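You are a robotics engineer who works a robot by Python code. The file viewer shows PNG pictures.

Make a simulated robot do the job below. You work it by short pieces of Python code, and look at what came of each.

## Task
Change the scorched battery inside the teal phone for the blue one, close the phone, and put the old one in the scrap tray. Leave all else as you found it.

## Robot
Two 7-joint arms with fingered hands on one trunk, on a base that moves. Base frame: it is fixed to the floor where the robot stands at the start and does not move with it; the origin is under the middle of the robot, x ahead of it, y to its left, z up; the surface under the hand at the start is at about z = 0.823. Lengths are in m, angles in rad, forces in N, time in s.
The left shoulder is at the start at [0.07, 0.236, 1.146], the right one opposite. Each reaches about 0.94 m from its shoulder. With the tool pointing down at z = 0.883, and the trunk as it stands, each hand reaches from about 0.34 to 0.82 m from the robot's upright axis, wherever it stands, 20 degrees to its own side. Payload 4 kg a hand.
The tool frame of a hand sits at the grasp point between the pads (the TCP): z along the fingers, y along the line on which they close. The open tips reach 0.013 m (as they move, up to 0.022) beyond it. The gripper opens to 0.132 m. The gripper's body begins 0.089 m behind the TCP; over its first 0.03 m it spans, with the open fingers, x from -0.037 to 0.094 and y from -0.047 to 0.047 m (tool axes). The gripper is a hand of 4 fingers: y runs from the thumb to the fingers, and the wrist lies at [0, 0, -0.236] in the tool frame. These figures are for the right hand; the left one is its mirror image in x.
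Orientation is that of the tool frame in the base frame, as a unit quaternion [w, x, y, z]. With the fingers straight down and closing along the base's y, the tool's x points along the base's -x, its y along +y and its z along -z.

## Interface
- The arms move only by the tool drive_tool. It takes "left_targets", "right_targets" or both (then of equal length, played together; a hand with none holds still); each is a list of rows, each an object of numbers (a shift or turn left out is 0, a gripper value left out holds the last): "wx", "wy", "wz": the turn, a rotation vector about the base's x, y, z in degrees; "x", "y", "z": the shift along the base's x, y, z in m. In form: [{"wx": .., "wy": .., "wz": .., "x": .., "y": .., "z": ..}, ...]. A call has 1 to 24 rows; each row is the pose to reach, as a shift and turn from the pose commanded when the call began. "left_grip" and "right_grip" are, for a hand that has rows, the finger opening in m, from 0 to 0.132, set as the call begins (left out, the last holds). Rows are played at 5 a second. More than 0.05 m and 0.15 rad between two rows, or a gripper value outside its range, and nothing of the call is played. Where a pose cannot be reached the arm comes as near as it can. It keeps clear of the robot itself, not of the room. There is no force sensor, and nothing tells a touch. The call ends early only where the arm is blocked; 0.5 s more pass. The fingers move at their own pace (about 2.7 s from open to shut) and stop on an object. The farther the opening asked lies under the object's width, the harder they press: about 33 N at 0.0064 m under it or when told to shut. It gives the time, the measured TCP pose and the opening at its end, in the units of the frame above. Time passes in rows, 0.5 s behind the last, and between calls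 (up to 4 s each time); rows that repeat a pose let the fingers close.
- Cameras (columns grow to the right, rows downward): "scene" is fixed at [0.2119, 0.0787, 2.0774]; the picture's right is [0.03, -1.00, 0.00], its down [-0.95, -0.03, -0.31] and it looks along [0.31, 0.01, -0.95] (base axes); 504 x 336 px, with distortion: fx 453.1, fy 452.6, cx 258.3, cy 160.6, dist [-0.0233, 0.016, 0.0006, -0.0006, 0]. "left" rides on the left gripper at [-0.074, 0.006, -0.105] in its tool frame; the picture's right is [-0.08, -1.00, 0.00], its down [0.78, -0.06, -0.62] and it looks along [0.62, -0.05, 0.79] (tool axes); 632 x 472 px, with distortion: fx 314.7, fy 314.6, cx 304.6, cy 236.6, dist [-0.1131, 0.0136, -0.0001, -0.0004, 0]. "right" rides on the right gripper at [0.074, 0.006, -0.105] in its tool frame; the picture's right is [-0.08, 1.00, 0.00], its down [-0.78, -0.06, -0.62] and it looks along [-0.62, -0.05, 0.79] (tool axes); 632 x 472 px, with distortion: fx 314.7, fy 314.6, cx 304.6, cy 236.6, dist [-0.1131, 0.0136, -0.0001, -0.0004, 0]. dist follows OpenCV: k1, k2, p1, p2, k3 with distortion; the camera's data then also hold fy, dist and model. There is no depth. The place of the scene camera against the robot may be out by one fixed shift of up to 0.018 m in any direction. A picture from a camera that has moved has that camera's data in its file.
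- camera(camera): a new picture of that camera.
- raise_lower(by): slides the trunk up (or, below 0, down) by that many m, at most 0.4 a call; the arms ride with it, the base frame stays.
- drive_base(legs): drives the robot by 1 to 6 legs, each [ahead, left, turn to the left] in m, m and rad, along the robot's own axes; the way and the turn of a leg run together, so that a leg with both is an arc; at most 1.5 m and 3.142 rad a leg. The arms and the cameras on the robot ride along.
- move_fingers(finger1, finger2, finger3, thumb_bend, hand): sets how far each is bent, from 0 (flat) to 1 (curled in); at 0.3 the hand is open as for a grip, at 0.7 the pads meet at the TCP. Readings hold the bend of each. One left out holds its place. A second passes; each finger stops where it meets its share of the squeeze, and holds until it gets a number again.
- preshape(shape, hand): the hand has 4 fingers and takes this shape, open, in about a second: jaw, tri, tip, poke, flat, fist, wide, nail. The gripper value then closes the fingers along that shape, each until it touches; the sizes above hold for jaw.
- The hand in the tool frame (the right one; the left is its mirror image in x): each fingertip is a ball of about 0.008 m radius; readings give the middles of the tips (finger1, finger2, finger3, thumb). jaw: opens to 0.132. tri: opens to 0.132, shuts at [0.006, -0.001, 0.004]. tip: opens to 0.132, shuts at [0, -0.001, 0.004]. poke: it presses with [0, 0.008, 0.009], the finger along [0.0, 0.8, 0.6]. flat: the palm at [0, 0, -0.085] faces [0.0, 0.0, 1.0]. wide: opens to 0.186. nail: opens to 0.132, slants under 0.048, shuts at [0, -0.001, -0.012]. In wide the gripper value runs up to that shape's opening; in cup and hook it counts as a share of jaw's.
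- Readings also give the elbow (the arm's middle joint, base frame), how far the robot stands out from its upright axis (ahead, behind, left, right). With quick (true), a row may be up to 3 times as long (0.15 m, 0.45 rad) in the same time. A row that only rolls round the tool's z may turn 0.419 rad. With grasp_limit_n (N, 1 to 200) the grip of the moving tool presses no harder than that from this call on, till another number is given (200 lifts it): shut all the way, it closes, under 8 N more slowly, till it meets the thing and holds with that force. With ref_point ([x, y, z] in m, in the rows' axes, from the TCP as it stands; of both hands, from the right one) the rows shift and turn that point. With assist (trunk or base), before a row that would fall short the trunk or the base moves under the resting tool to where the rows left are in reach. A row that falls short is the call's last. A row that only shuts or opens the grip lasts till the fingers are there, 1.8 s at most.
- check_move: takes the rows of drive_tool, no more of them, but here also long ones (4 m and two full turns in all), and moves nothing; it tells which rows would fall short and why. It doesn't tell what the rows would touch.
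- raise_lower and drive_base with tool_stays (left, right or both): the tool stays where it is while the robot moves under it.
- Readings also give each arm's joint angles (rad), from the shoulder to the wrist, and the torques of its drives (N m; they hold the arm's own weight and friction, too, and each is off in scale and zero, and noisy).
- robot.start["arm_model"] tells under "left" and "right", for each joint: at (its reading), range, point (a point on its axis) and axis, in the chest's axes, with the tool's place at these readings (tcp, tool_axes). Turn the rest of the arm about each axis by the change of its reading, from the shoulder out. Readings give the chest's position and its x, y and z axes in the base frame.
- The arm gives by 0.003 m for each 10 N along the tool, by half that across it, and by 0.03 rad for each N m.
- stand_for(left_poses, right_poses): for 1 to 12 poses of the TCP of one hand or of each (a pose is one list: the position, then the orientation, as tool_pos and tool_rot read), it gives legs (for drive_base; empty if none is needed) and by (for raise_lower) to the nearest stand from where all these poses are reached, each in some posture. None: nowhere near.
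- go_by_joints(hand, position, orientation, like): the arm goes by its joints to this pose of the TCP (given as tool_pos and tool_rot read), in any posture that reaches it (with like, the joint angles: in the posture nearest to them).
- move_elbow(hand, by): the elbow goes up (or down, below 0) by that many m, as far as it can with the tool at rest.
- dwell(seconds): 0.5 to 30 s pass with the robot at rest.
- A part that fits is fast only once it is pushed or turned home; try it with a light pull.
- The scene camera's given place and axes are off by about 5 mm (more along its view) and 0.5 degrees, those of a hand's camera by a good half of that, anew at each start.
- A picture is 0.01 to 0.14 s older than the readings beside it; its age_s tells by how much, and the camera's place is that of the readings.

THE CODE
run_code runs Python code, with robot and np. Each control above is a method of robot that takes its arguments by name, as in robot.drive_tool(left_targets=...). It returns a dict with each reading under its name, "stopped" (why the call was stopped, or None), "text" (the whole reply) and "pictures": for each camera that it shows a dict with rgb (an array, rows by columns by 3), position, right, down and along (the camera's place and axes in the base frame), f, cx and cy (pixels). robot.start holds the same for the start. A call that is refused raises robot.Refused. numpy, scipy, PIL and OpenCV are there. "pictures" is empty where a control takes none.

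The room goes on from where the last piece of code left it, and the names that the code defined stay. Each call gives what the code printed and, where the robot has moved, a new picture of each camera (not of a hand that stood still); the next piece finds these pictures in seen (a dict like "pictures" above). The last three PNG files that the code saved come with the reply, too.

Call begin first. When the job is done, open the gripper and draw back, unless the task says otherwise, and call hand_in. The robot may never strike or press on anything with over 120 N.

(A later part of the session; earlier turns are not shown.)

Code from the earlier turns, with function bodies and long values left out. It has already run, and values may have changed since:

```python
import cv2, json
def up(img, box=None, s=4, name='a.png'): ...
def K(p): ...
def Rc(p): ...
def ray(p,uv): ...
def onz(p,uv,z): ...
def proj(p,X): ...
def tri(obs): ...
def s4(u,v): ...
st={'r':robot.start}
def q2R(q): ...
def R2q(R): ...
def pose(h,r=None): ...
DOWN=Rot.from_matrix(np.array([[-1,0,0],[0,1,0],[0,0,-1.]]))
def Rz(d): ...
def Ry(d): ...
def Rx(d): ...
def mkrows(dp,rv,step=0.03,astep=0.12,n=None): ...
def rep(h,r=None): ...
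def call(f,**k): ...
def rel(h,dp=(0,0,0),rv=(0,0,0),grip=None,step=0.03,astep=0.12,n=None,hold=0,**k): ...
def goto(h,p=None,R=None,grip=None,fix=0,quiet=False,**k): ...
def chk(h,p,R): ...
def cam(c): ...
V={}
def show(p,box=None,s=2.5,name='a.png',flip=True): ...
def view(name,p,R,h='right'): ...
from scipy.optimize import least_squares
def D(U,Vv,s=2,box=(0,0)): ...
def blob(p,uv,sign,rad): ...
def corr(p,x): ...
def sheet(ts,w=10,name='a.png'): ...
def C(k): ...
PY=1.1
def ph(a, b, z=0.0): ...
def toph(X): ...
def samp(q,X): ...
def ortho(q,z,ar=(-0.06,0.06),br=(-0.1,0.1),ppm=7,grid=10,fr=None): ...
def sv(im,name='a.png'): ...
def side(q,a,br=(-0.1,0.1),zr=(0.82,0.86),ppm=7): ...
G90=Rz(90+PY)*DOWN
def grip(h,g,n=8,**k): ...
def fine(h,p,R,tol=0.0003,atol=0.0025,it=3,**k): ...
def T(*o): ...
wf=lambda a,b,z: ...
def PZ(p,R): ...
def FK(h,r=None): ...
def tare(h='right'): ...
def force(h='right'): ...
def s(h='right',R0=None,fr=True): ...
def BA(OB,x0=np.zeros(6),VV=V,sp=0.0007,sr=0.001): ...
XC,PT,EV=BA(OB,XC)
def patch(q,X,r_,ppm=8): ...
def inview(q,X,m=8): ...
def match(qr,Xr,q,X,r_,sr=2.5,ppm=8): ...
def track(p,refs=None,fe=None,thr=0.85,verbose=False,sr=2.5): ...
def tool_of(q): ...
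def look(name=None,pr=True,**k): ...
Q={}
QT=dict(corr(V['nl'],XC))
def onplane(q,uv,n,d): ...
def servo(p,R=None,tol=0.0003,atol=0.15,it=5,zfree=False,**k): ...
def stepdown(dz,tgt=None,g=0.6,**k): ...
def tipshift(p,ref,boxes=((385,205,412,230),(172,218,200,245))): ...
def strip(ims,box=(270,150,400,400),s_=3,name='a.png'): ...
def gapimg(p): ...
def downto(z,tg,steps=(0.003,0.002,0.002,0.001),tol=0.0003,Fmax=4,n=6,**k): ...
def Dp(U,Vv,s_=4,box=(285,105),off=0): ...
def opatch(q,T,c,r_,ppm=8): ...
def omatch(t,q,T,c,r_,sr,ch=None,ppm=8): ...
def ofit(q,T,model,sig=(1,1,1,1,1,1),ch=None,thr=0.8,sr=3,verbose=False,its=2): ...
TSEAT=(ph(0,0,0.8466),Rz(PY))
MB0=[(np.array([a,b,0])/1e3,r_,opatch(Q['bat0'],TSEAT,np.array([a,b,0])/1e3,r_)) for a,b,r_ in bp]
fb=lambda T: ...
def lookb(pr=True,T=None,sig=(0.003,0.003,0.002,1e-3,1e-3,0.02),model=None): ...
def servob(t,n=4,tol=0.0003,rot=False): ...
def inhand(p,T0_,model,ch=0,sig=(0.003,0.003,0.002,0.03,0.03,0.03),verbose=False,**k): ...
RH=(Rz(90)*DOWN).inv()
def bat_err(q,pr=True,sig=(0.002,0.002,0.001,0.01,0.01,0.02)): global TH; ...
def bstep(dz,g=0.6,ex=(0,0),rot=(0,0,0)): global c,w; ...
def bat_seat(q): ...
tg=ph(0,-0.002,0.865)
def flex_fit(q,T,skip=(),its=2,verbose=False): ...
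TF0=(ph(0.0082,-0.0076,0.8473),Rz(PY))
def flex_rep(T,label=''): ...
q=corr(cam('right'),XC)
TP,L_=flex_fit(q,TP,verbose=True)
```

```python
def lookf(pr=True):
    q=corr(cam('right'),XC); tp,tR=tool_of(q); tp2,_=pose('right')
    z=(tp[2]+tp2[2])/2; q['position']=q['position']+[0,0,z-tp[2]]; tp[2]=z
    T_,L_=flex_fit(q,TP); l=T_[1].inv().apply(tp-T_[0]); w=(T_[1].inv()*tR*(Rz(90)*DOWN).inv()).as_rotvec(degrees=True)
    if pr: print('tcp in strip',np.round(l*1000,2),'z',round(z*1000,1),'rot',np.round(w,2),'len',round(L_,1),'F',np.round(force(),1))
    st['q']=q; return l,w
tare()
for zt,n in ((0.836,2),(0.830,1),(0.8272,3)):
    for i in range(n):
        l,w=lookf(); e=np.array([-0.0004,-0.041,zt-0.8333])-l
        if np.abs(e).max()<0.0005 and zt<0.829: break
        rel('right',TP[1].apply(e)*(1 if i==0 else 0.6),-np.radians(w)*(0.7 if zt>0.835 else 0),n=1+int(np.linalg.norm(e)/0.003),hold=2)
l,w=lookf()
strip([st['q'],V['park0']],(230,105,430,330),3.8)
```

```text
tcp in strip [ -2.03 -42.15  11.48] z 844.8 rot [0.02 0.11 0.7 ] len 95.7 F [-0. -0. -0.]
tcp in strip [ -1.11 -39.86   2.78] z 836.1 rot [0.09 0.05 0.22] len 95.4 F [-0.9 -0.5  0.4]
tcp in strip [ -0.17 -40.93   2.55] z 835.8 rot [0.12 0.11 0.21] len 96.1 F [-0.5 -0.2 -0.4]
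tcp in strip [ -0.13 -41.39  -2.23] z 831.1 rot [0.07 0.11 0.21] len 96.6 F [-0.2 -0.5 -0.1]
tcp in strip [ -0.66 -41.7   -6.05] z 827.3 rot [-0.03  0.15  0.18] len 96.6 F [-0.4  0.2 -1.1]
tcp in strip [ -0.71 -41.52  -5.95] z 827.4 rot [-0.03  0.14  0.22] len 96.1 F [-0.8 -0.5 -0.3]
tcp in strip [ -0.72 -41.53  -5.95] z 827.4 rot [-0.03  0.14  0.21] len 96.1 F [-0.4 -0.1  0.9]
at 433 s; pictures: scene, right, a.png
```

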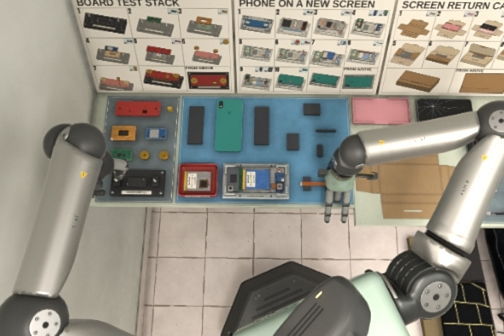

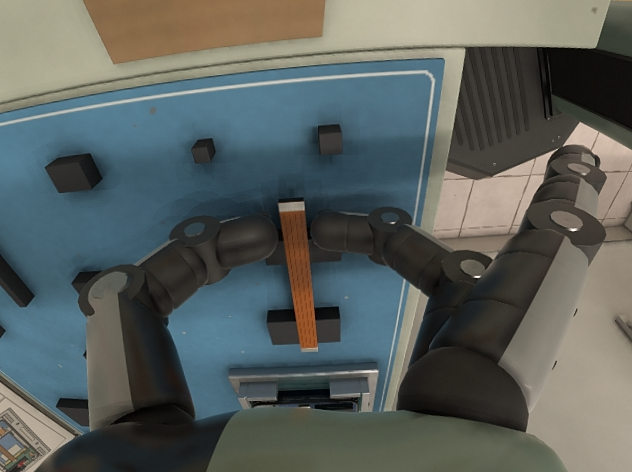

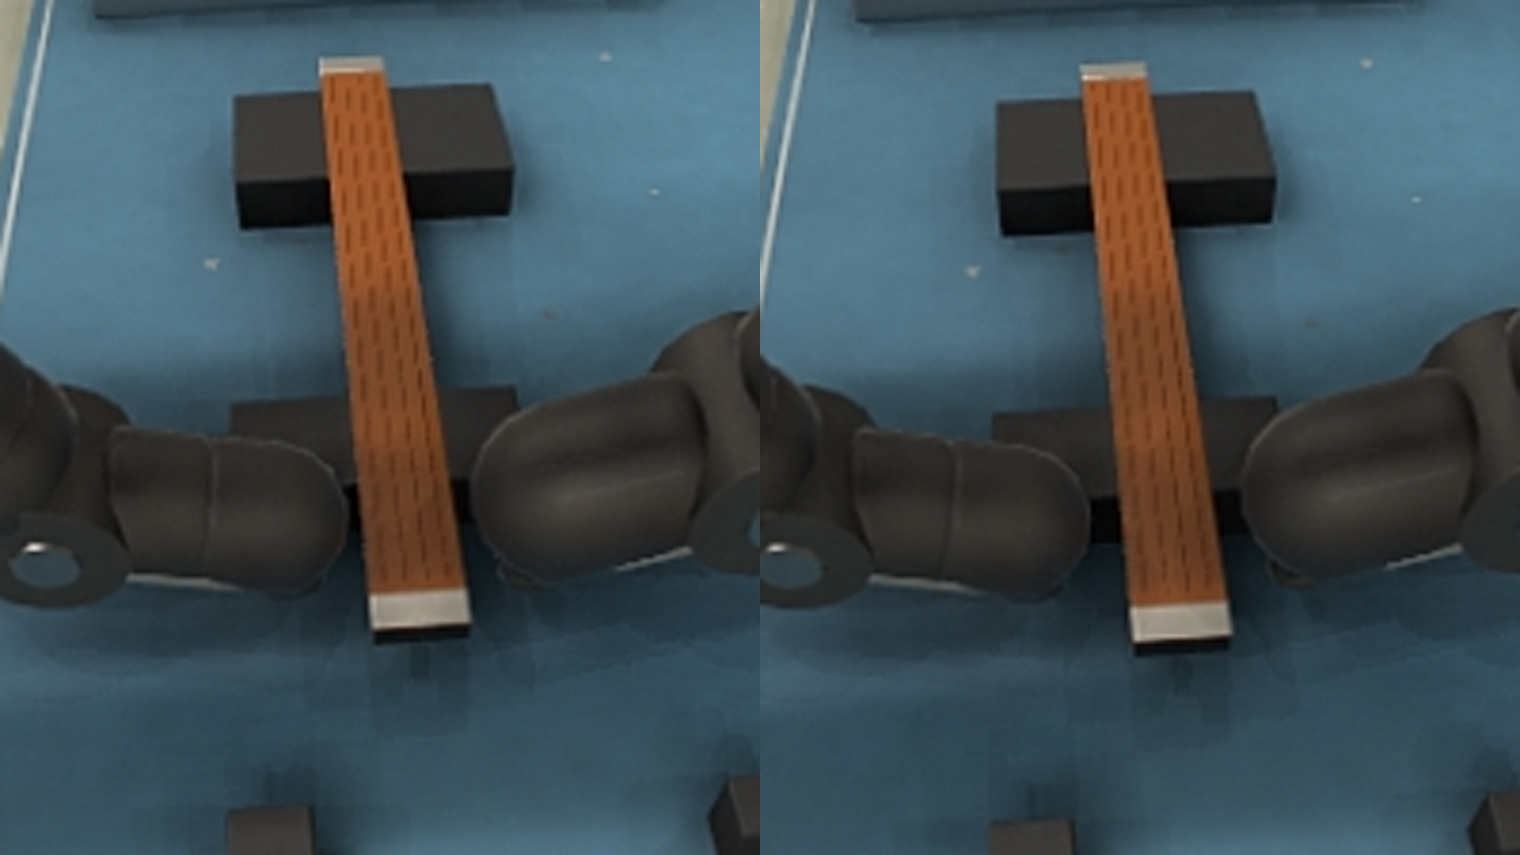

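```python
r=grip('right',0.003,n=10,grasp_limit_n=2); ims=[cam('right')]
rel('right',(0,0,0.002),n=2,hold=1); ims.append(cam('right')); print(st['r']['right_finger_gap'])
rel('right',(0,0,0.003),n=2,hold=1); ims.append(cam('right')); print(st['r']['right_finger_gap'])
call('dwell',seconds=5); ims.append(cam('right')); print(st['r']['right_finger_gap'])
strip(ims,(285,105,385,300),4)
```

```text
grip 0.003 gap 0.0027 tips [[0.0236, 0.0968, -0.0085], [0.0004, 0.0083, -0.0114], [-0.0235, 0.0991, -0.0088], [0.0004, -0.0112, -0.0125]] [0.05, 0.75, 0.05, 0.89]
0.0032
0.003
0.003
at 443 s; pictures: scene, right, a.png
```

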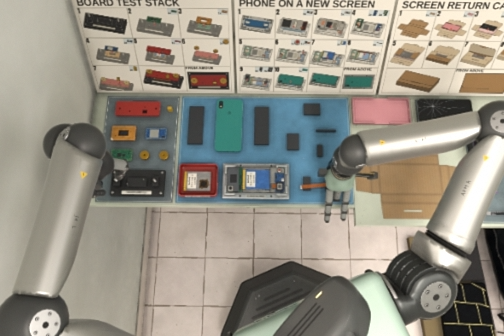

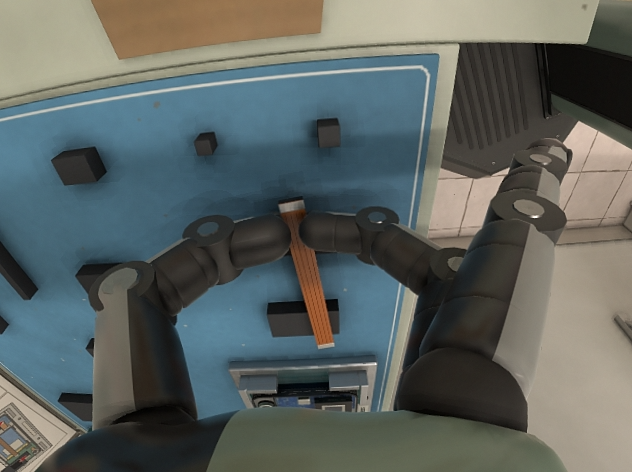

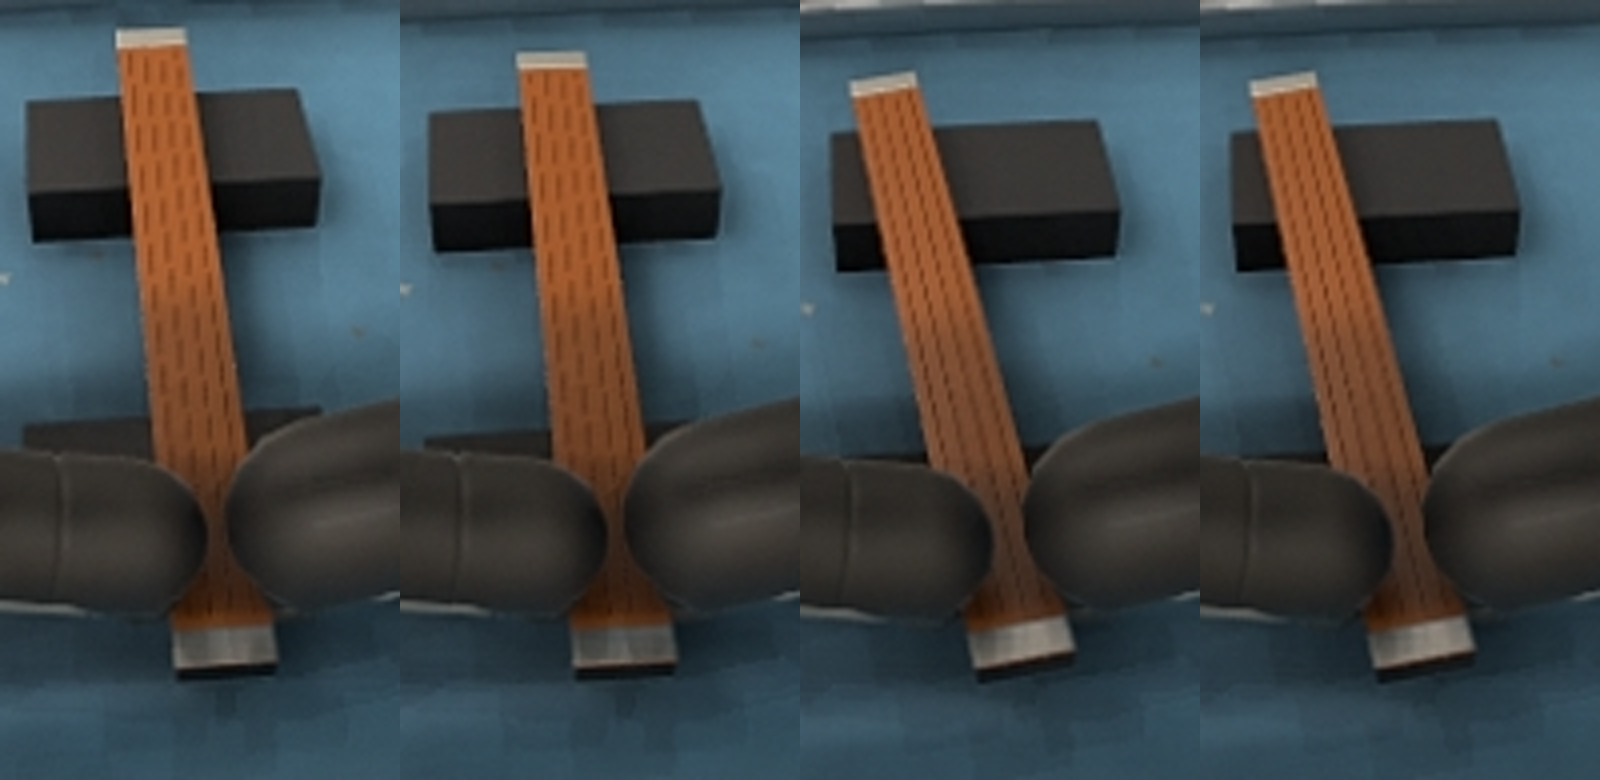

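```python
ims=[ims[-1]]
rel('right',(0.003,0,0.003),n=2,hold=1); ims.append(cam('right')); print(st['r']['right_finger_gap'],st['r']['right_fingertips'])
rel('right',(0.003,0,-0.002),n=2,hold=1); ims.append(cam('right')); print(st['r']['right_finger_gap'])
call('dwell',seconds=10); ims.append(cam('right')); print(st['r']['right_finger_gap'])
strip(ims,(285,105,385,300),4)
def qt(p):
    q=dict(QT); q['rgb']=p['rgb']; return q
TFH=(np.array([-0.041,0.004,-0.0045]),RH*Rz(6.5))
for p in ims:
    TFH,L_=flex_fit(qt(p),TFH,skip=((-52,-18),),verbose=True); print(TFH[0]*1000,(RH.inv()*TFH[1]).as_rotvec(degrees=True))
sv(ortho(qt(ims[-1]),0,ar=(-0.02,0.02),br=(-0.07,0.07),ppm=10,fr=fb(TFH)),'b.png')
```

```text
0.003 [[0.0224, 0.0948, -0.0062], [0.0002, 0.0094, -0.0106], [-0.023, 0.1026, -0.0115], [0.0004, -0.0112, -0.0125]]
0.003
0.003
n 33 width [10.31 10.15] orange len 94.94
[-42.1192   4.1552  -4.5   ] [0.     0.     5.6386]
n 33 width [10.31 10.14] orange len 94.99
[-42.1239   4.1499  -4.5   ] [0.     0.     5.6231]
n 33 width [10.3  10.15] orange len 94.84
[-42.1145   4.1494  -4.5   ] [0.   0.   5.62]
n 33 width [10.29 10.16] orange len 94.84
[-42.1448   4.1469  -4.5   ] [0.     0.     5.6304]
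at 455 s; pictures: scene, right, a.png, b.png
```

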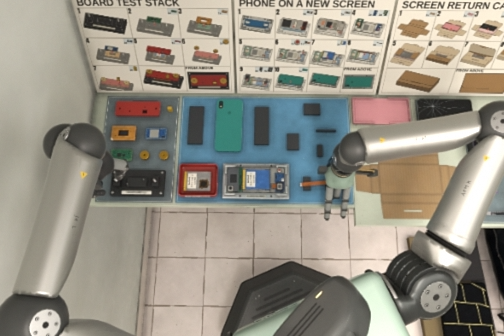

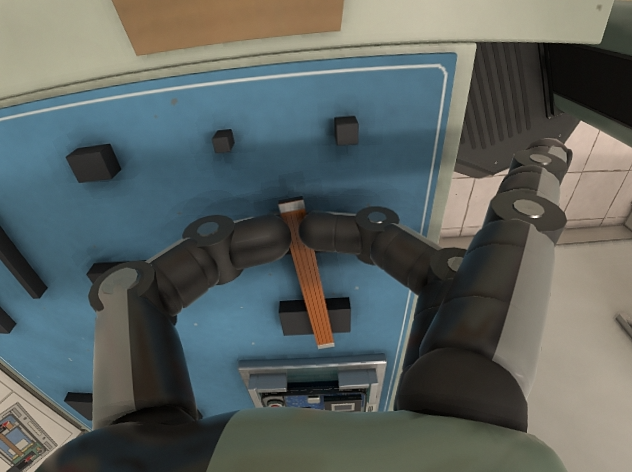

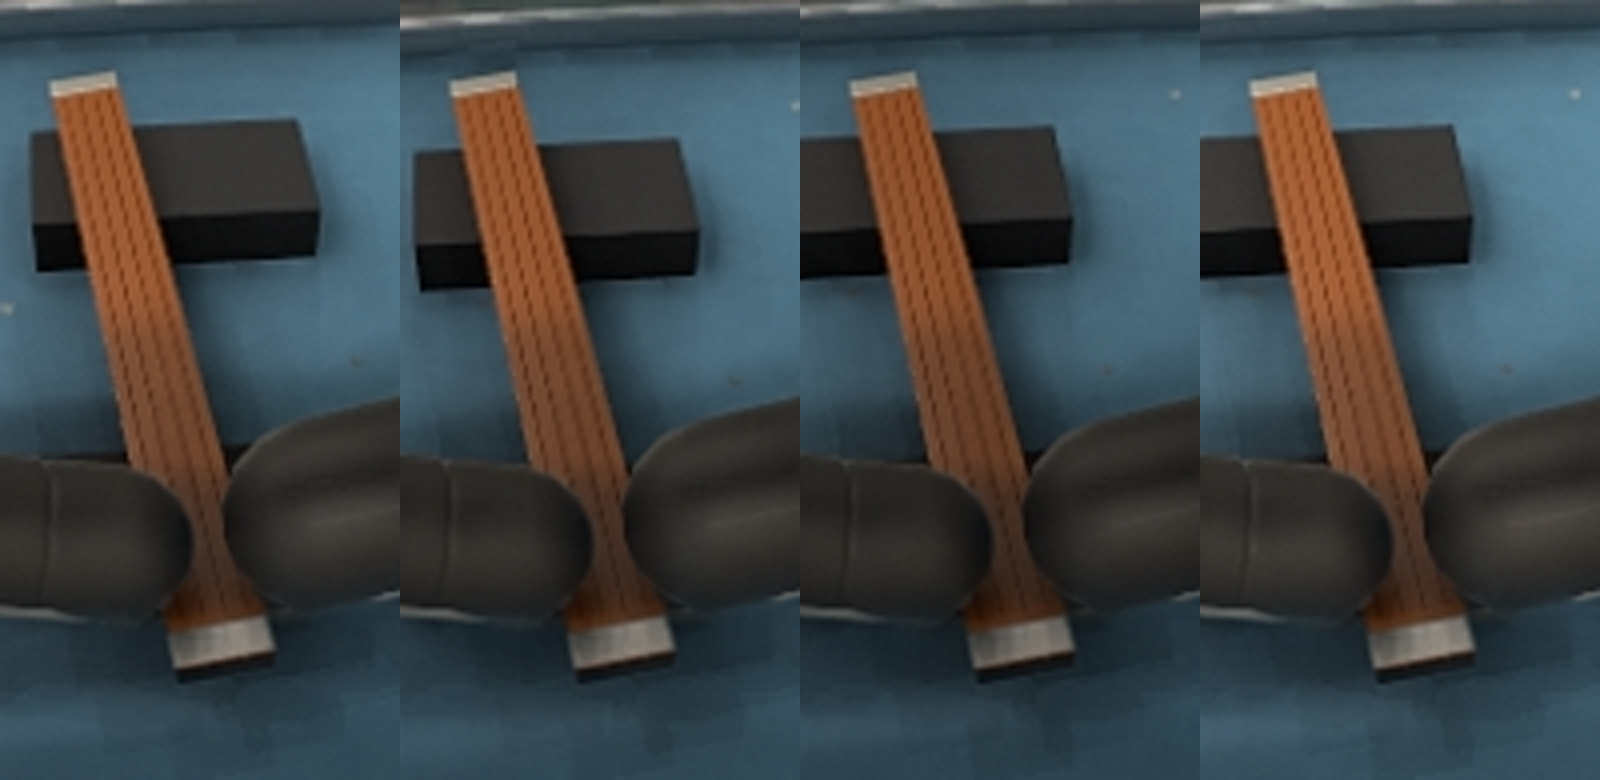

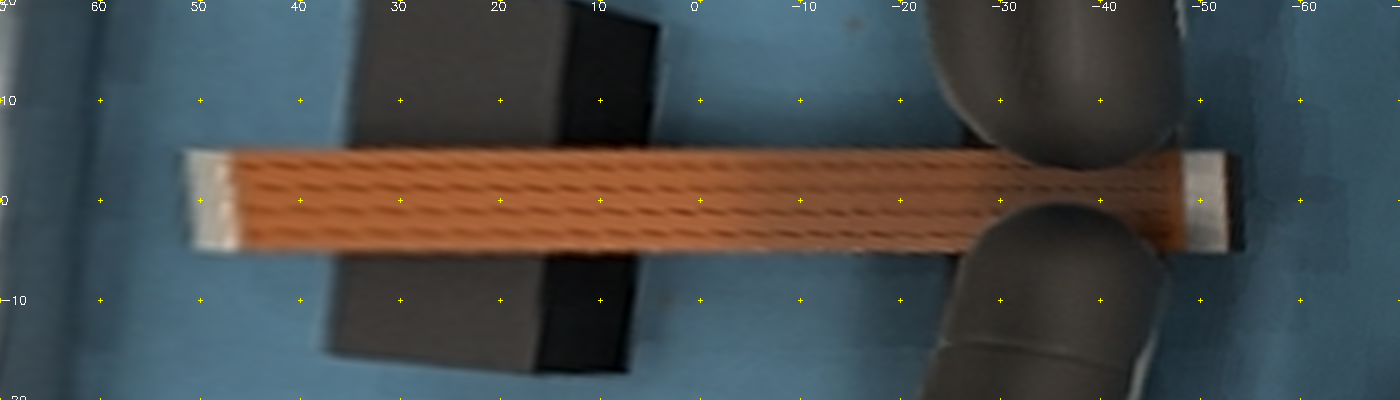

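```python
def flex_world(q,pr=True):
    global TFH
    TFH,L_=flex_fit(qt(q),TFH,skip=((-52,-18),)); tp,tR=tool_of(q)
    T_=(tp+tR.apply(TFH[0]),tR*TFH[1])
    n=toph(T_[0]+T_[1].apply([0,-0.0503,0]))*1000-[8.2,-57.9,847.3]; f=toph(T_[0]+T_[1].apply([0,0.0503,0]))*1000-[8.2,42.7,847.3]
    if pr: print('near',np.round(n,2),'far a',round(f[0],2),'len',round(L_,1),'yaw in hand',round((RH.inv()*TFH[1]).as_rotvec(degrees=True)[2],2),'tool',np.round(toph(tp)*1000,1),'n',q.get('n'),'F',np.round(force(),1),'gap',st['r']['right_finger_gap'])
    return n,f
GX=Rz(PY)*TFH[1].inv(); PX=ph(0.0082,-0.0076,0.8473)-GX.apply(TFH[0]); print(toph(PX))
p0,_=pose('right')
rel('right',(0,0,0.856-p0[2]),step=0.003,hold=1)
goto('right',PX+[0,0,0.013],GX,step=0.008,hold=2); tare()
q=look(pr=False); n_,f_=flex_world(q); st['q']=q
show(q,(200,110,460,330),5.5)
```

```text
[ 0.0082 -0.0499  0.8428]
right pos [0.5622 0.0585 0.8556] rv(deg, from DOWN) [-0.13  0.13 85.22] gap 0.003 stopped None
near [ 0.75  1.28 12.9 ] far a 0.95 len 93.6 yaw in hand 5.75 tool [  8.9 -48.7 855.7] n 14 F [-0. -0. -0.] gap 0.003
at 462 s; pictures: scene, right, a.png
```

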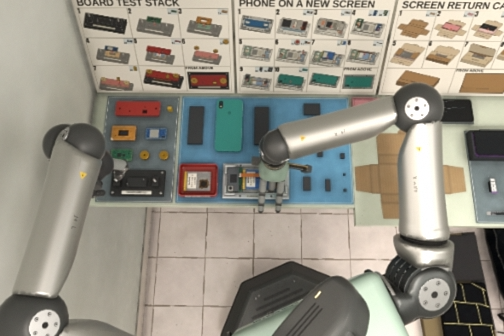

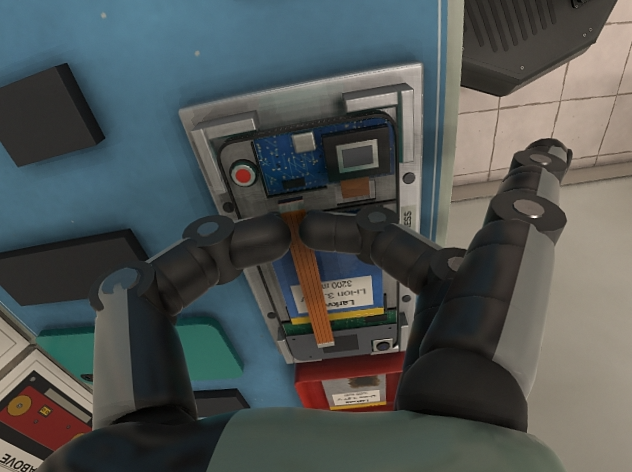

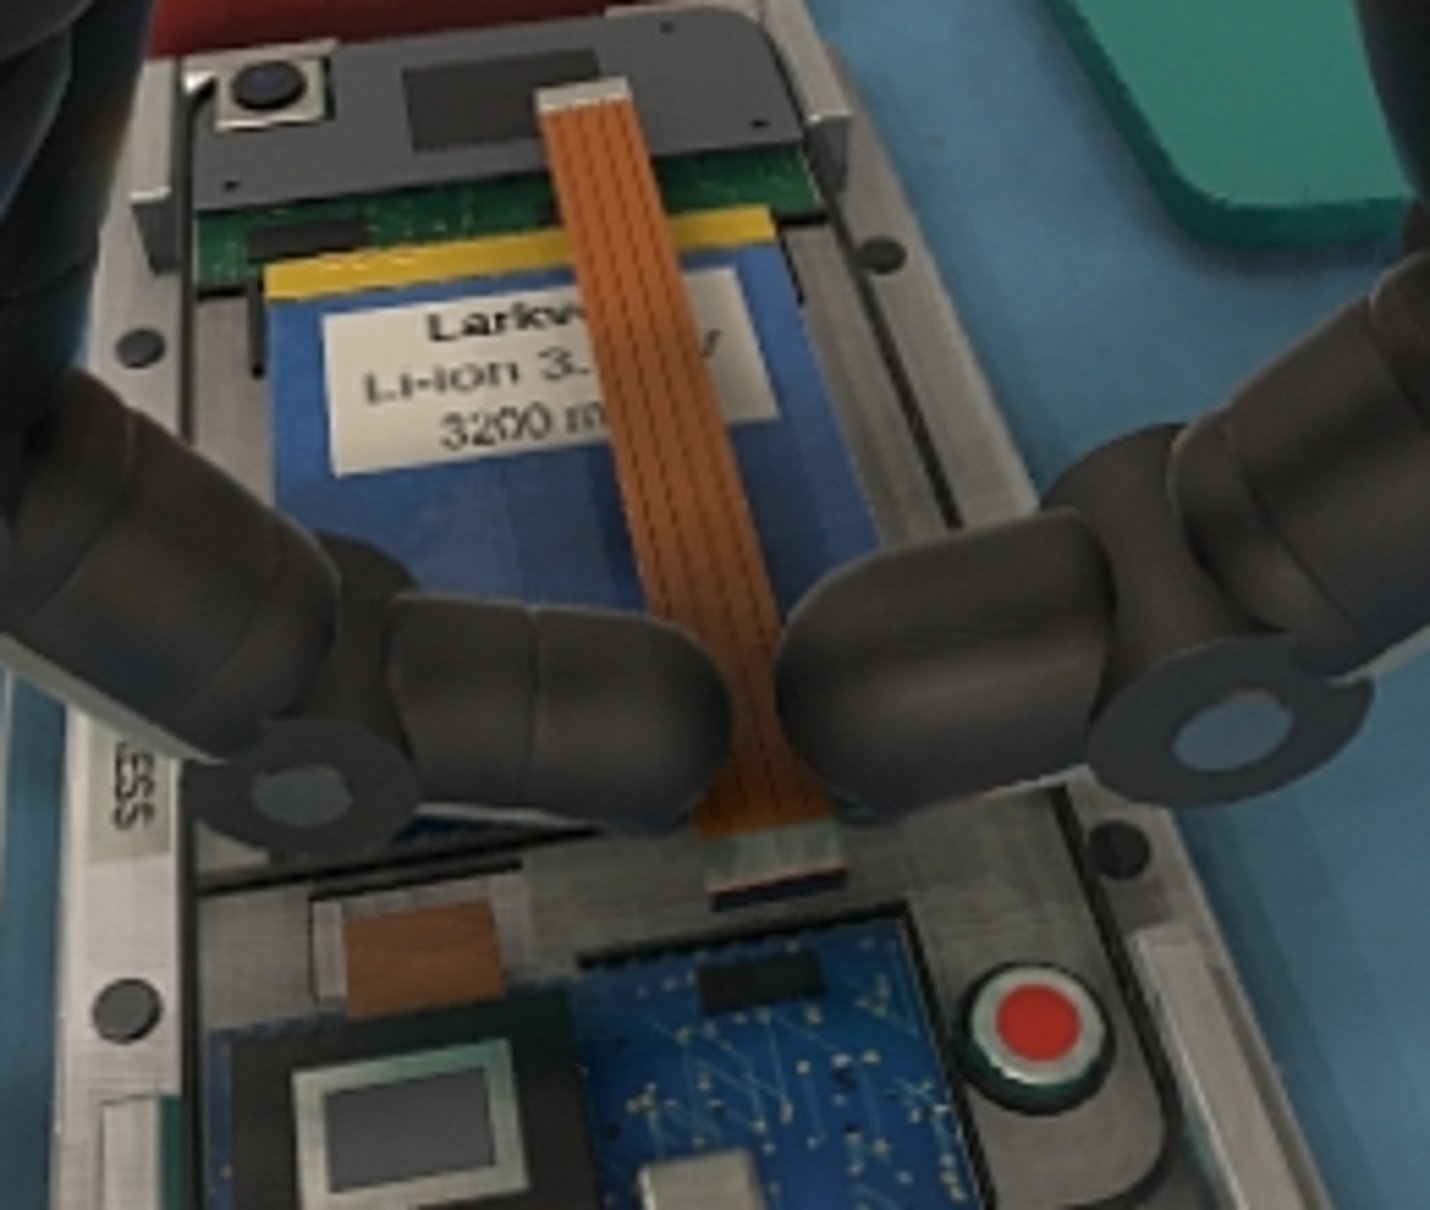

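```python
def fstep(dz,g=0.7,yaw=True):
    global n_,f_
    dyaw=(f_[0]-n_[0])/100.6*g if yaw and abs(f_[0]-n_[0])>0.25 else 0
    d=np.r_[np.clip(-n_[:2]*g,-1.5,1.5),dz]/1e3
    rel('right',Rz(PY).apply(d),(0,0,dyaw),n=1+int(abs(dz)/2.5),hold=2); st['q']=look(pr=False); n_,f_=flex_world(st['q'])
fstep(4.5-n_[2],g=0.9)
for i in range(4):
    if max(abs(n_[0]),abs(n_[1]),abs(f_[0]))<0.35: break
    fstep((4.0-n_[2])*0.6,g=0.6)
show(st['q'],(200,110,460,330),5.5)
```

```text
near [0.71 0.08 3.88] far a 0.86 len 93.5 yaw in hand 5.77 tool [  8.9 -49.9 846.7] n 14 F [0.8 0.2 1.2] gap 0.003
near [ 0.14 -0.45  4.01] far a 0.31 len 93.5 yaw in hand 5.77 tool [  8.3 -50.5 846.8] n 14 F [ 0.7  0.2 -0.6] gap 0.003
near [ 0.15 -0.5   4.17] far a 0.3 len 93.5 yaw in hand 5.79 tool [  8.3 -50.5 847. ] n 14 F [0.6 0.  0.7] gap 0.003
near [-0.12  0.3   4.44] far a 0.04 len 93.6 yaw in hand 5.79 tool [  8.  -49.7 847.2] n 14 F [ 0.8  0.3 -0.2] gap 0.003
at 465 s; pictures: scene, right, a.png
```

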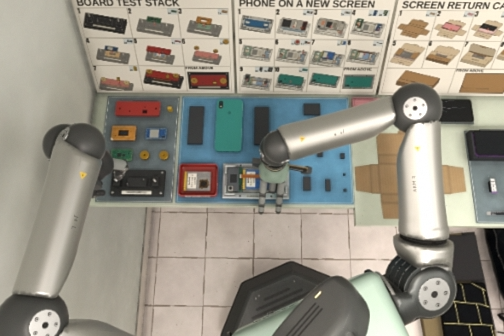

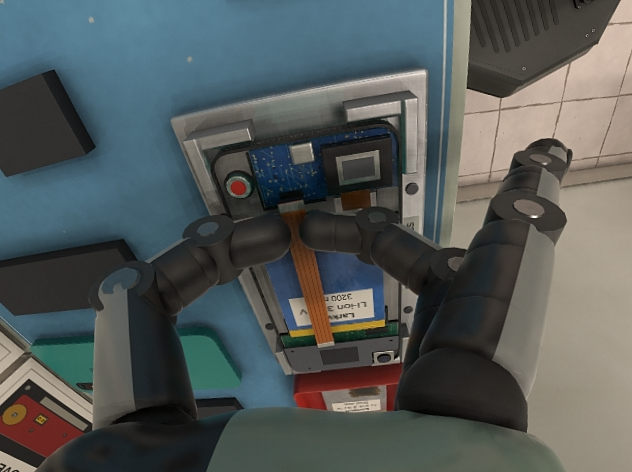

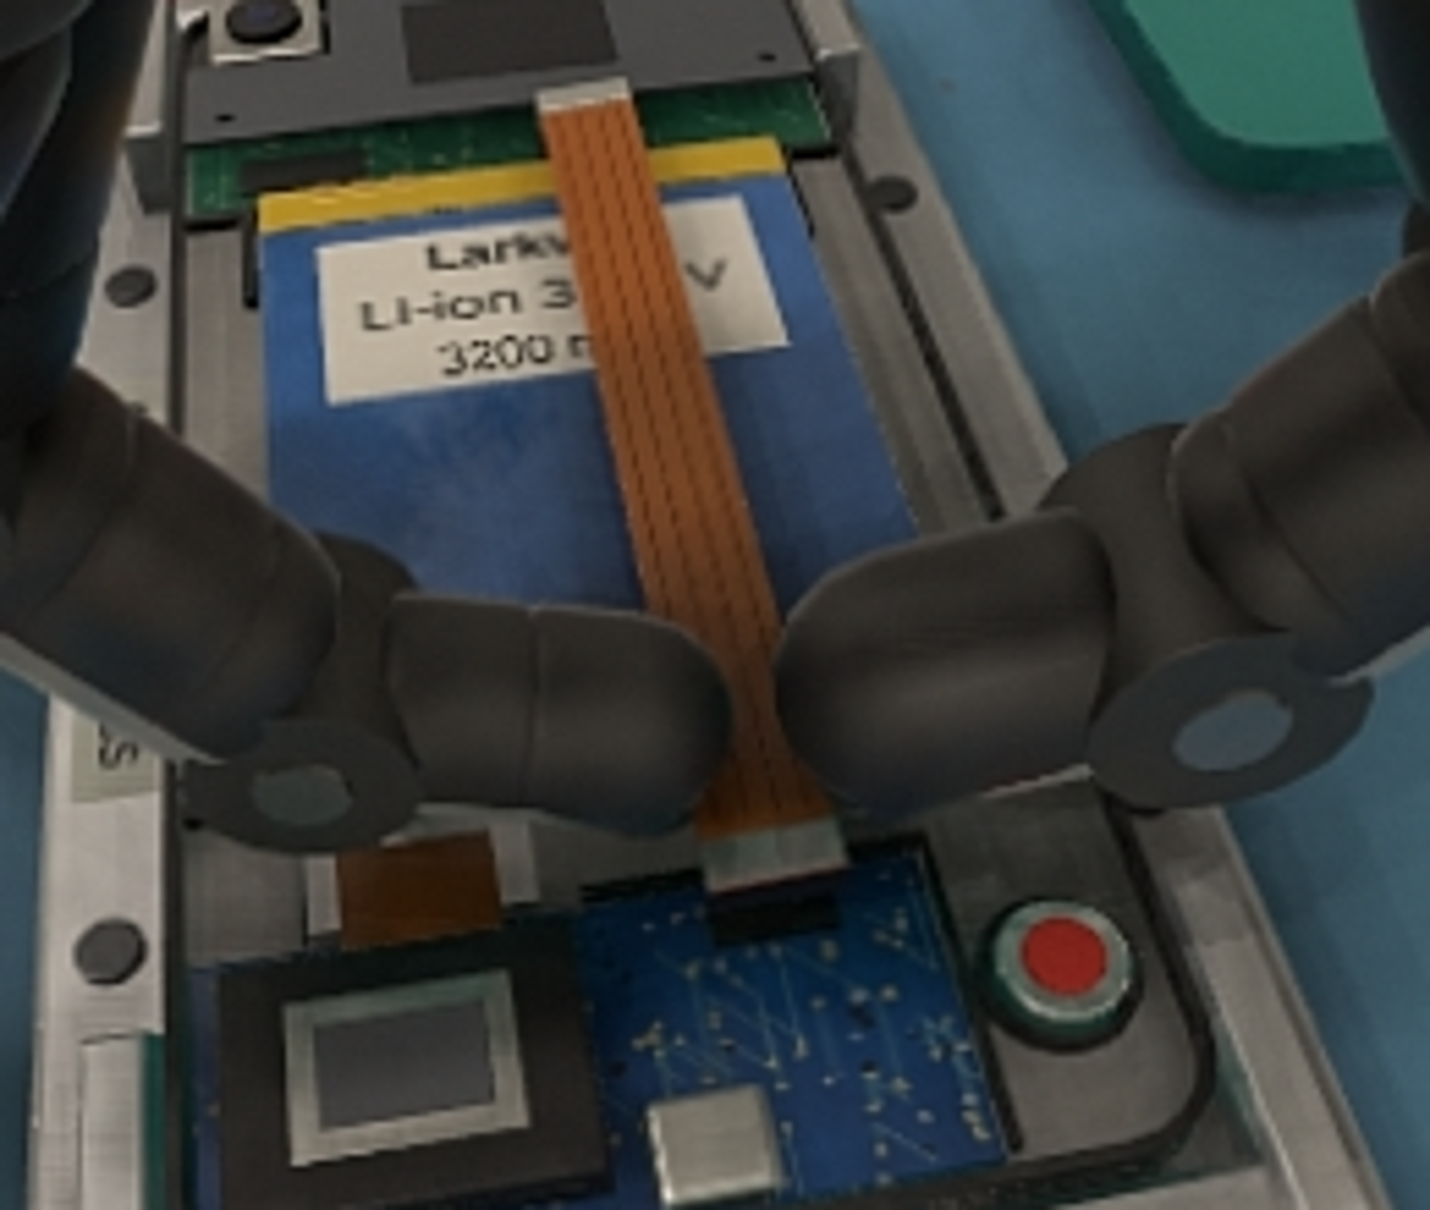

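```python
def flex_seat(q,skip=((-52,-18),),T=None):
    T_,L_=flex_fit(q,T or TF0,skip=skip)
    n=toph(T_[0]+T_[1].apply([0,-0.0503,0]))*1000-[8.2,-57.9,847.3]; f=toph(T_[0]+T_[1].apply([0,0.0503,0]))*1000-[8.2,42.7,847.3]
    print('   on seat plane: near',np.round(n[:2],2),'far a',round(f[0],2),'len',round(L_,2)); return n,f
ims=[]
for dz in (-1.2,-1.2,-1.0,-0.8):
    fstep(dz,g=0.5,yaw=False); flex_seat(st['q']); ims.append(st['q'])
    if n_[2]<0.2: break
strip(ims,(275,110,385,300),3.6)
```

```text
near [ 0.3  -0.05  3.21] far a 0.42 len 93.5 yaw in hand 5.8 tool [  8.4 -50.1 846. ] n 10 F [ 0.9 -0.   0.3] gap 0.003
   on seat plane: near [0.86 1.99] far a 0.92 len 96.12
near [ 0.15 -0.43  1.88] far a 0.5 len 94.4 yaw in hand 5.67 tool [  8.3 -50.4 844.7] n 12 F [0.6 0.4 0.3] gap 0.003
   on seat plane: near [0.47 0.76] far a 0.79 len 96.01
near [0.41 0.12 0.57] far a 0.51 len 96.7 yaw in hand 5.79 tool [  8.6 -49.6 843.4] n 11 F [ 0.3 -0.1  2.4] gap 0.003
   on seat plane: near [0.51 0.48] far a 0.59 len 97.09
near [ 0.87  0.03 -0.32] far a 3.3 len 97.5 yaw in hand 4.46 tool [  8.5 -49.9 842.5] n 11 F [0.5 0.7 0.1] gap 0.003
   on seat plane: near [ 0.8  -0.18] far a 3.24 len 97.04
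at 468 s; pictures: scene, right, a.png
```

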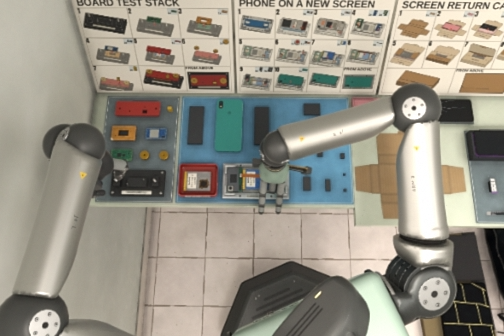

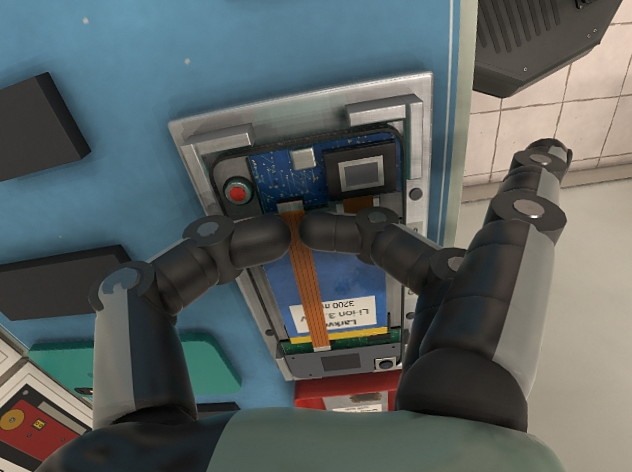

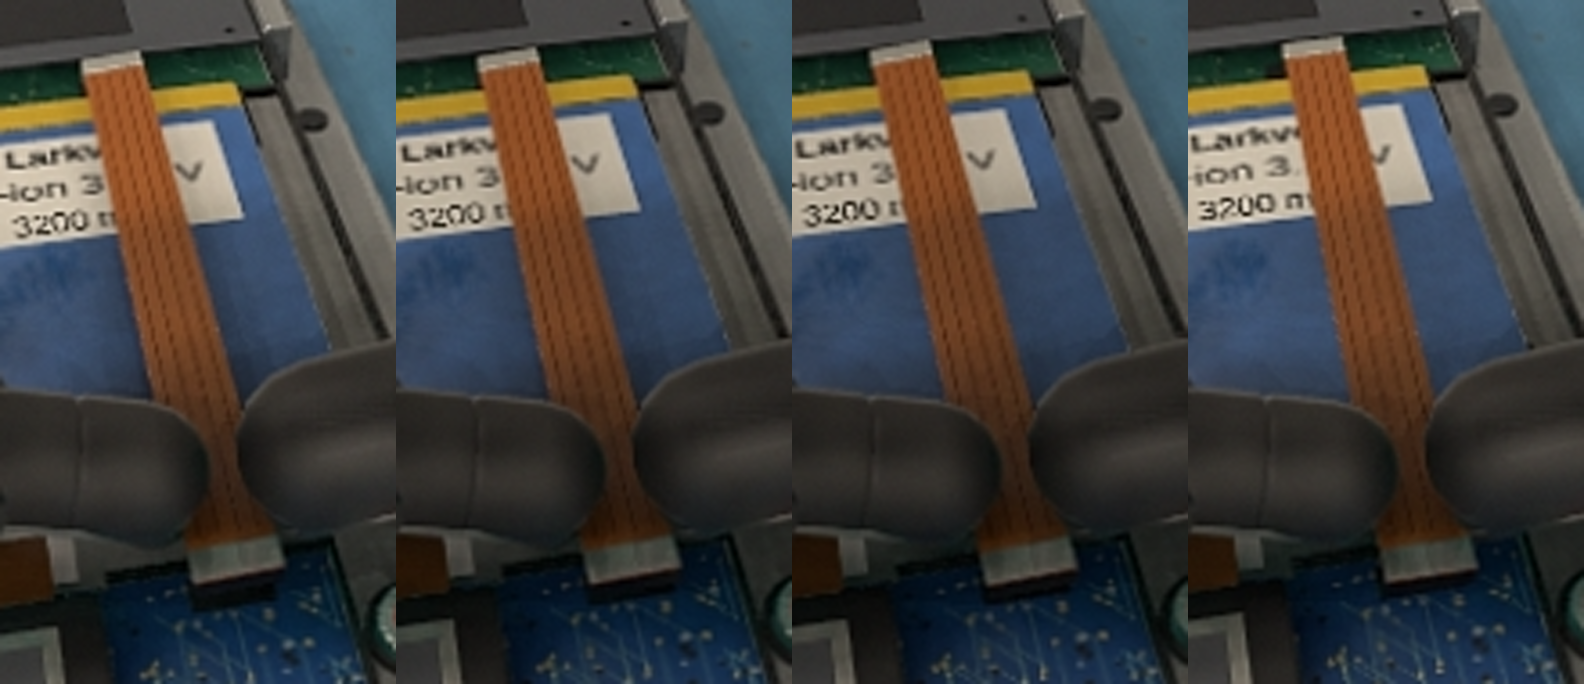

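```python
ims=[]
for i in range(5):
    n,f=flex_seat(st['q'])
    if max(abs(n[0]),abs(n[1]),abs(f[0]))<0.3: break
    g=0.8
    rel('right',Rz(PY).apply(np.r_[-n[:2]*g*0.8,np.clip((0.1-n_[2])*0.6,-0.3,0.3)]/1e3),(0,0,(f[0]-n[0])/100.6*g),n=2,hold=2)
    st['q']=look(pr=False); n_,f_=flex_world(st['q']); ims.append(st['q'])
n,f=flex_seat(st['q'])
strip(ims[-4:],(275,110,385,300),3.6)
```

```text
on seat plane: near [ 0.8  -0.18] far a 3.24 len 97.04
near [-0.21  0.35  0.17] far a 1.32 len 97.3 yaw in hand 4.15 tool [  7.4 -49.5 842.9] n 13 F [ 0.3  0.1 -0.3] gap 0.003
   on seat plane: near [-0.18  0.45] far a 1.31 len 97.02
near [ 0.67  0.81 -0.1 ] far a 0.99 len 97.6 yaw in hand 3.85 tool [  8.  -48.9 842.7] n 12 F [ 0.8  0.1 -0.6] gap 0.003
   on seat plane: near [0.66 0.74] far a 0.91 len 96.96
near [-0.03 -0.69  0.6 ] far a 0.49 len 96.5 yaw in hand 3.72 tool [  7.3 -50.4 843.4] n 6 F [0.8 0.3 1. ] gap 0.003
   on seat plane: near [ 0.06 -0.31] far a 0.54 len 96.58
near [-0.2  -0.87  0.49] far a 0.33 len 96.5 yaw in hand 3.71 tool [  7.1 -50.5 843.3] n 4 F [0.5 0.2 1. ] gap 0.003
   on seat plane: near [-0.11 -0.56] far a 0.35 len 96.55
near [ 0.48 -0.58  0.47] far a 0.27 len 97.3 yaw in hand 3.64 tool [  7.8 -50.3 843.2] n 14 F [0.4 0.1 1.7] gap 0.003
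   on seat plane: near [ 0.56 -0.29] far a 0.26 len 96.87
at 473 s; pictures: scene, a.png
```

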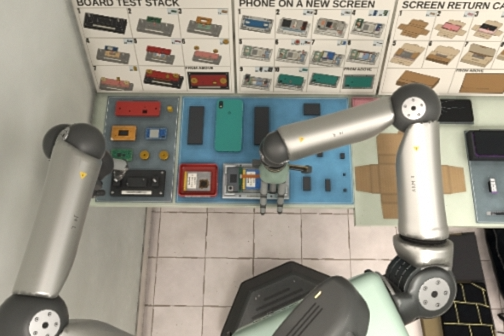

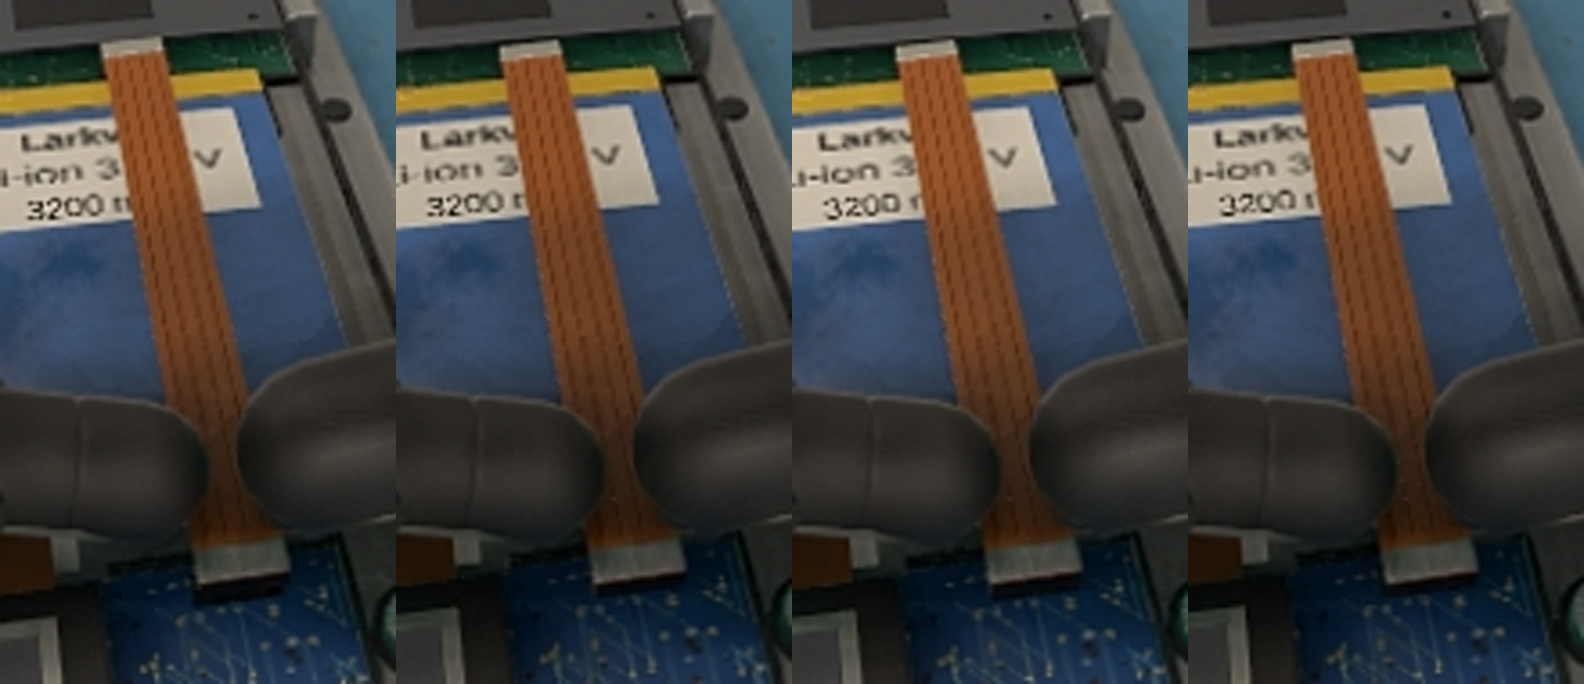

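```python
for i in range(10):
    if max(abs(n_[0]),abs(n_[1]),abs(f_[0]))<0.33 and n_[2]<0.3 and st['q'].get('n',0)>=9: break
    rel('right',Rz(PY).apply(np.r_[-n_[:2]*0.5,np.clip((0.05-n_[2])*0.5,-0.3,0.3)]/1e3),(0,0,(f_[0]-n_[0])/100.6*0.5 if abs(f_[0]-n_[0])>0.4 else 0),n=1,hold=2)
    st['q']=look(pr=False); n_,f_=flex_world(st['q'])
print('iterations',i)
n,f=flex_seat(st['q'])
```

```text
near [ 0.55 -1.16  0.24] far a 0.09 len 97.7 yaw in hand 3.8 tool [  7.7 -50.4 843. ] n 13 F [0.7 0.4 0.9] gap 0.0023
near [ 0.22 -0.44  0.4 ] far a -0.15 len 97.2 yaw in hand 3.77 tool [  7.5 -49.3 843.1] n 13 F [ 0.6 -0.2  1.3] gap 0.0025
near [0.26 0.03 0.1 ] far a -0.26 len 97.6 yaw in hand 3.82 tool [  7.3 -49.1 842.9] n 11 F [ 0.8  0.7 -0.1] gap 0.0029
iterations 3
   on seat plane: near [0.28 0.09] far a -0.32 len 97.04
at 475 s; pictures: scene
```

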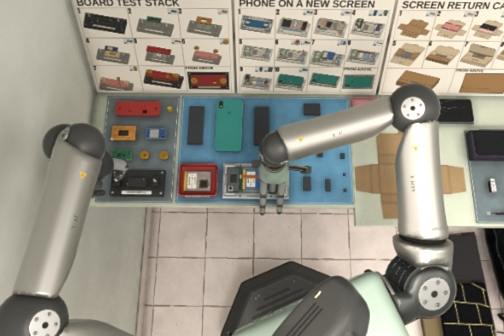

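```python
grip('right',0.012,n=4); q=look(pr=False); flex_seat(q)
rel('right',(0,0,0.012),n=4,hold=1)
goto('right',ph(0.008,-0.02,0.868),G90,step=0.01,hold=3,grip=0.04); q=look('f1'); flex_seat(q,skip=()); bat_seat(q)
sv(np.vstack([ortho(x,0.8473,ar=(-0.015,0.03),br=(-0.07,0.06),ppm=11) for x in (q,C('o2'))]))
```

```text
grip 0.012 gap 0.012 tips [[0.0224, 0.0948, -0.0062], [0.0001, 0.0143, -0.0098], [-0.023, 0.1026, -0.0115], [-0.0003, -0.0154, -0.0125]] [0.07, 0.72, 0.01, 0.56]
   on seat plane: near [ 0.29 -0.01] far a -0.29 len 96.89
right pos [0.5604 0.0885 0.8663] rv(deg, from DOWN) [-0.13  0.13 90.65] gap 0.0381 stopped None
seen ph [  7.61 -18.29 865.65] rot [-0.22  0.14 -0.41] n 13 | read [  7.3 -18.5 866.3]
   on seat plane: near [0.33 0.16] far a -0.28 len 96.6
battery [ 0.32  0.44 -0.06] [ 0.   -0.15 -0.27]
at 479 s; pictures: scene, right, a.png
```

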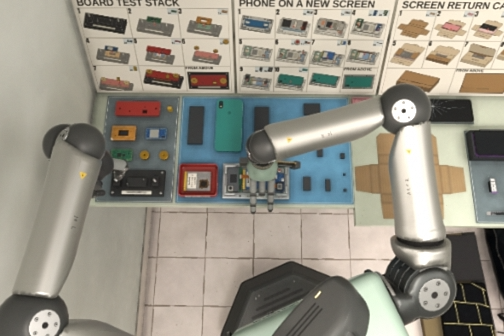

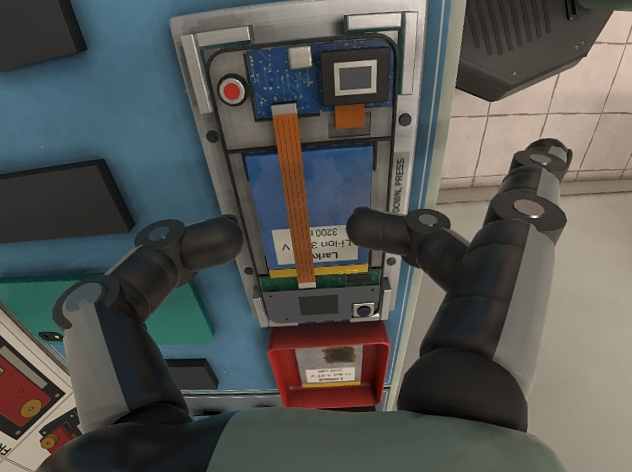

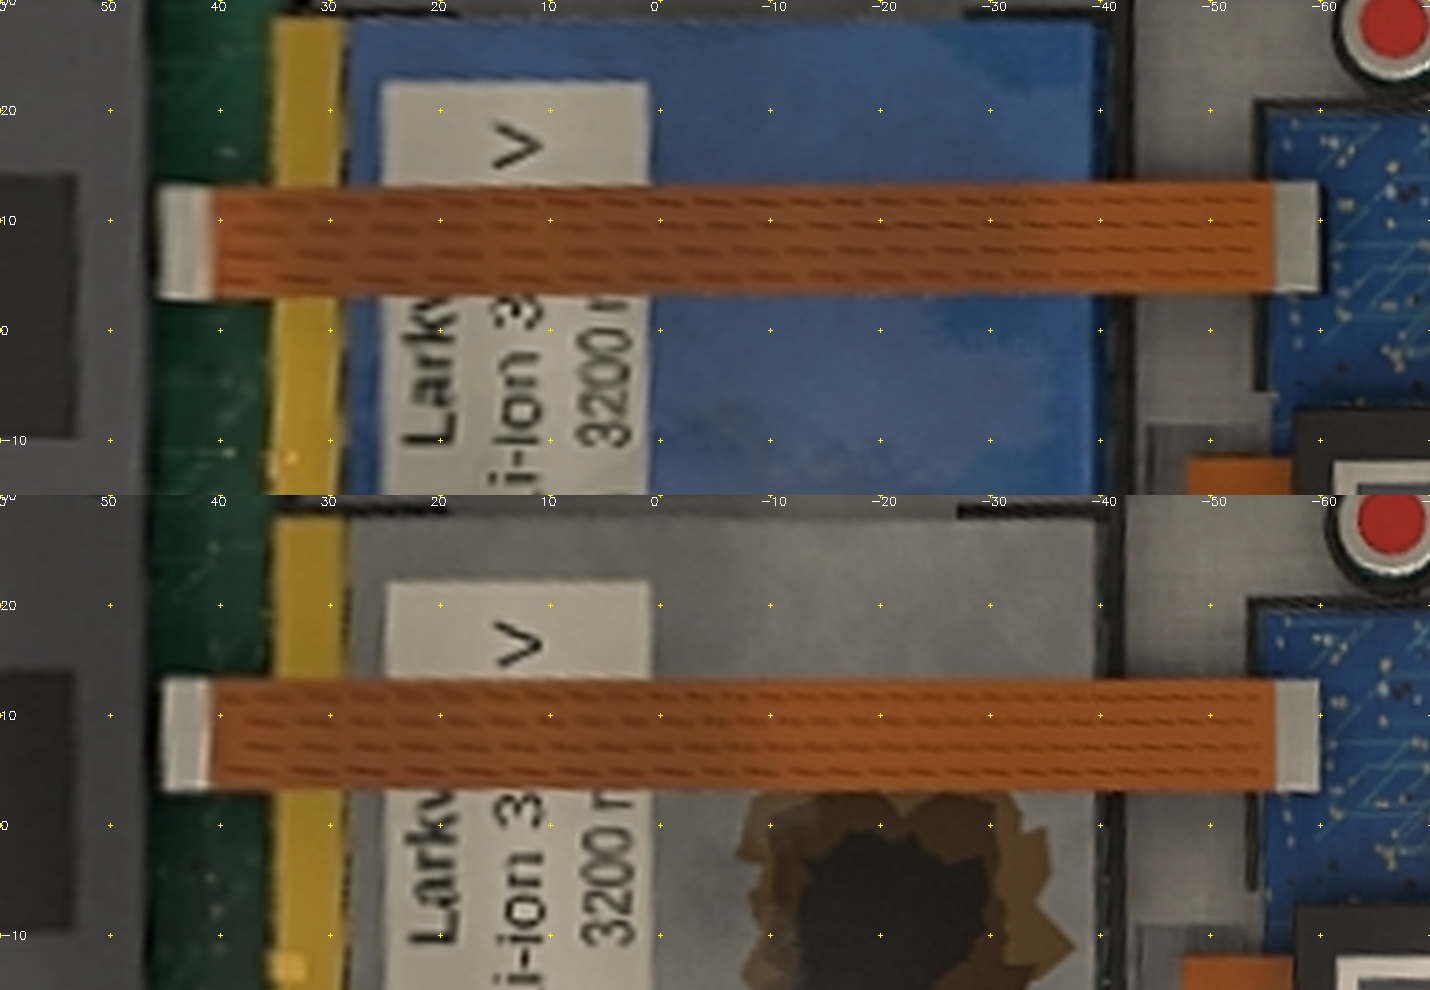

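```python
rel('right',(0,0,0.025),n=3,hold=1)
r=call('preshape',shape='poke',hand='right'); call('dwell',seconds=2); print(st['r']['right_fingertips'],st['r']['right_bend'])
q=look('pk'); show(q,None,2)
```

```text
[[0.0222, 0.0104, -0.033], [-0.0001, 0.0114, -0.0334], [-0.0233, 0.0113, -0.0326], [-0.0007, 0.0007, 0.0035]] [0.81, 0.8, 0.81, 0.34]
seen ph [  6.56 -19.62 891.18] rot [-0.23  0.05 -0.41] n 9 | read [  7.3 -20.1 891.5]
at 484 s; pictures: scene, right, a.png
```

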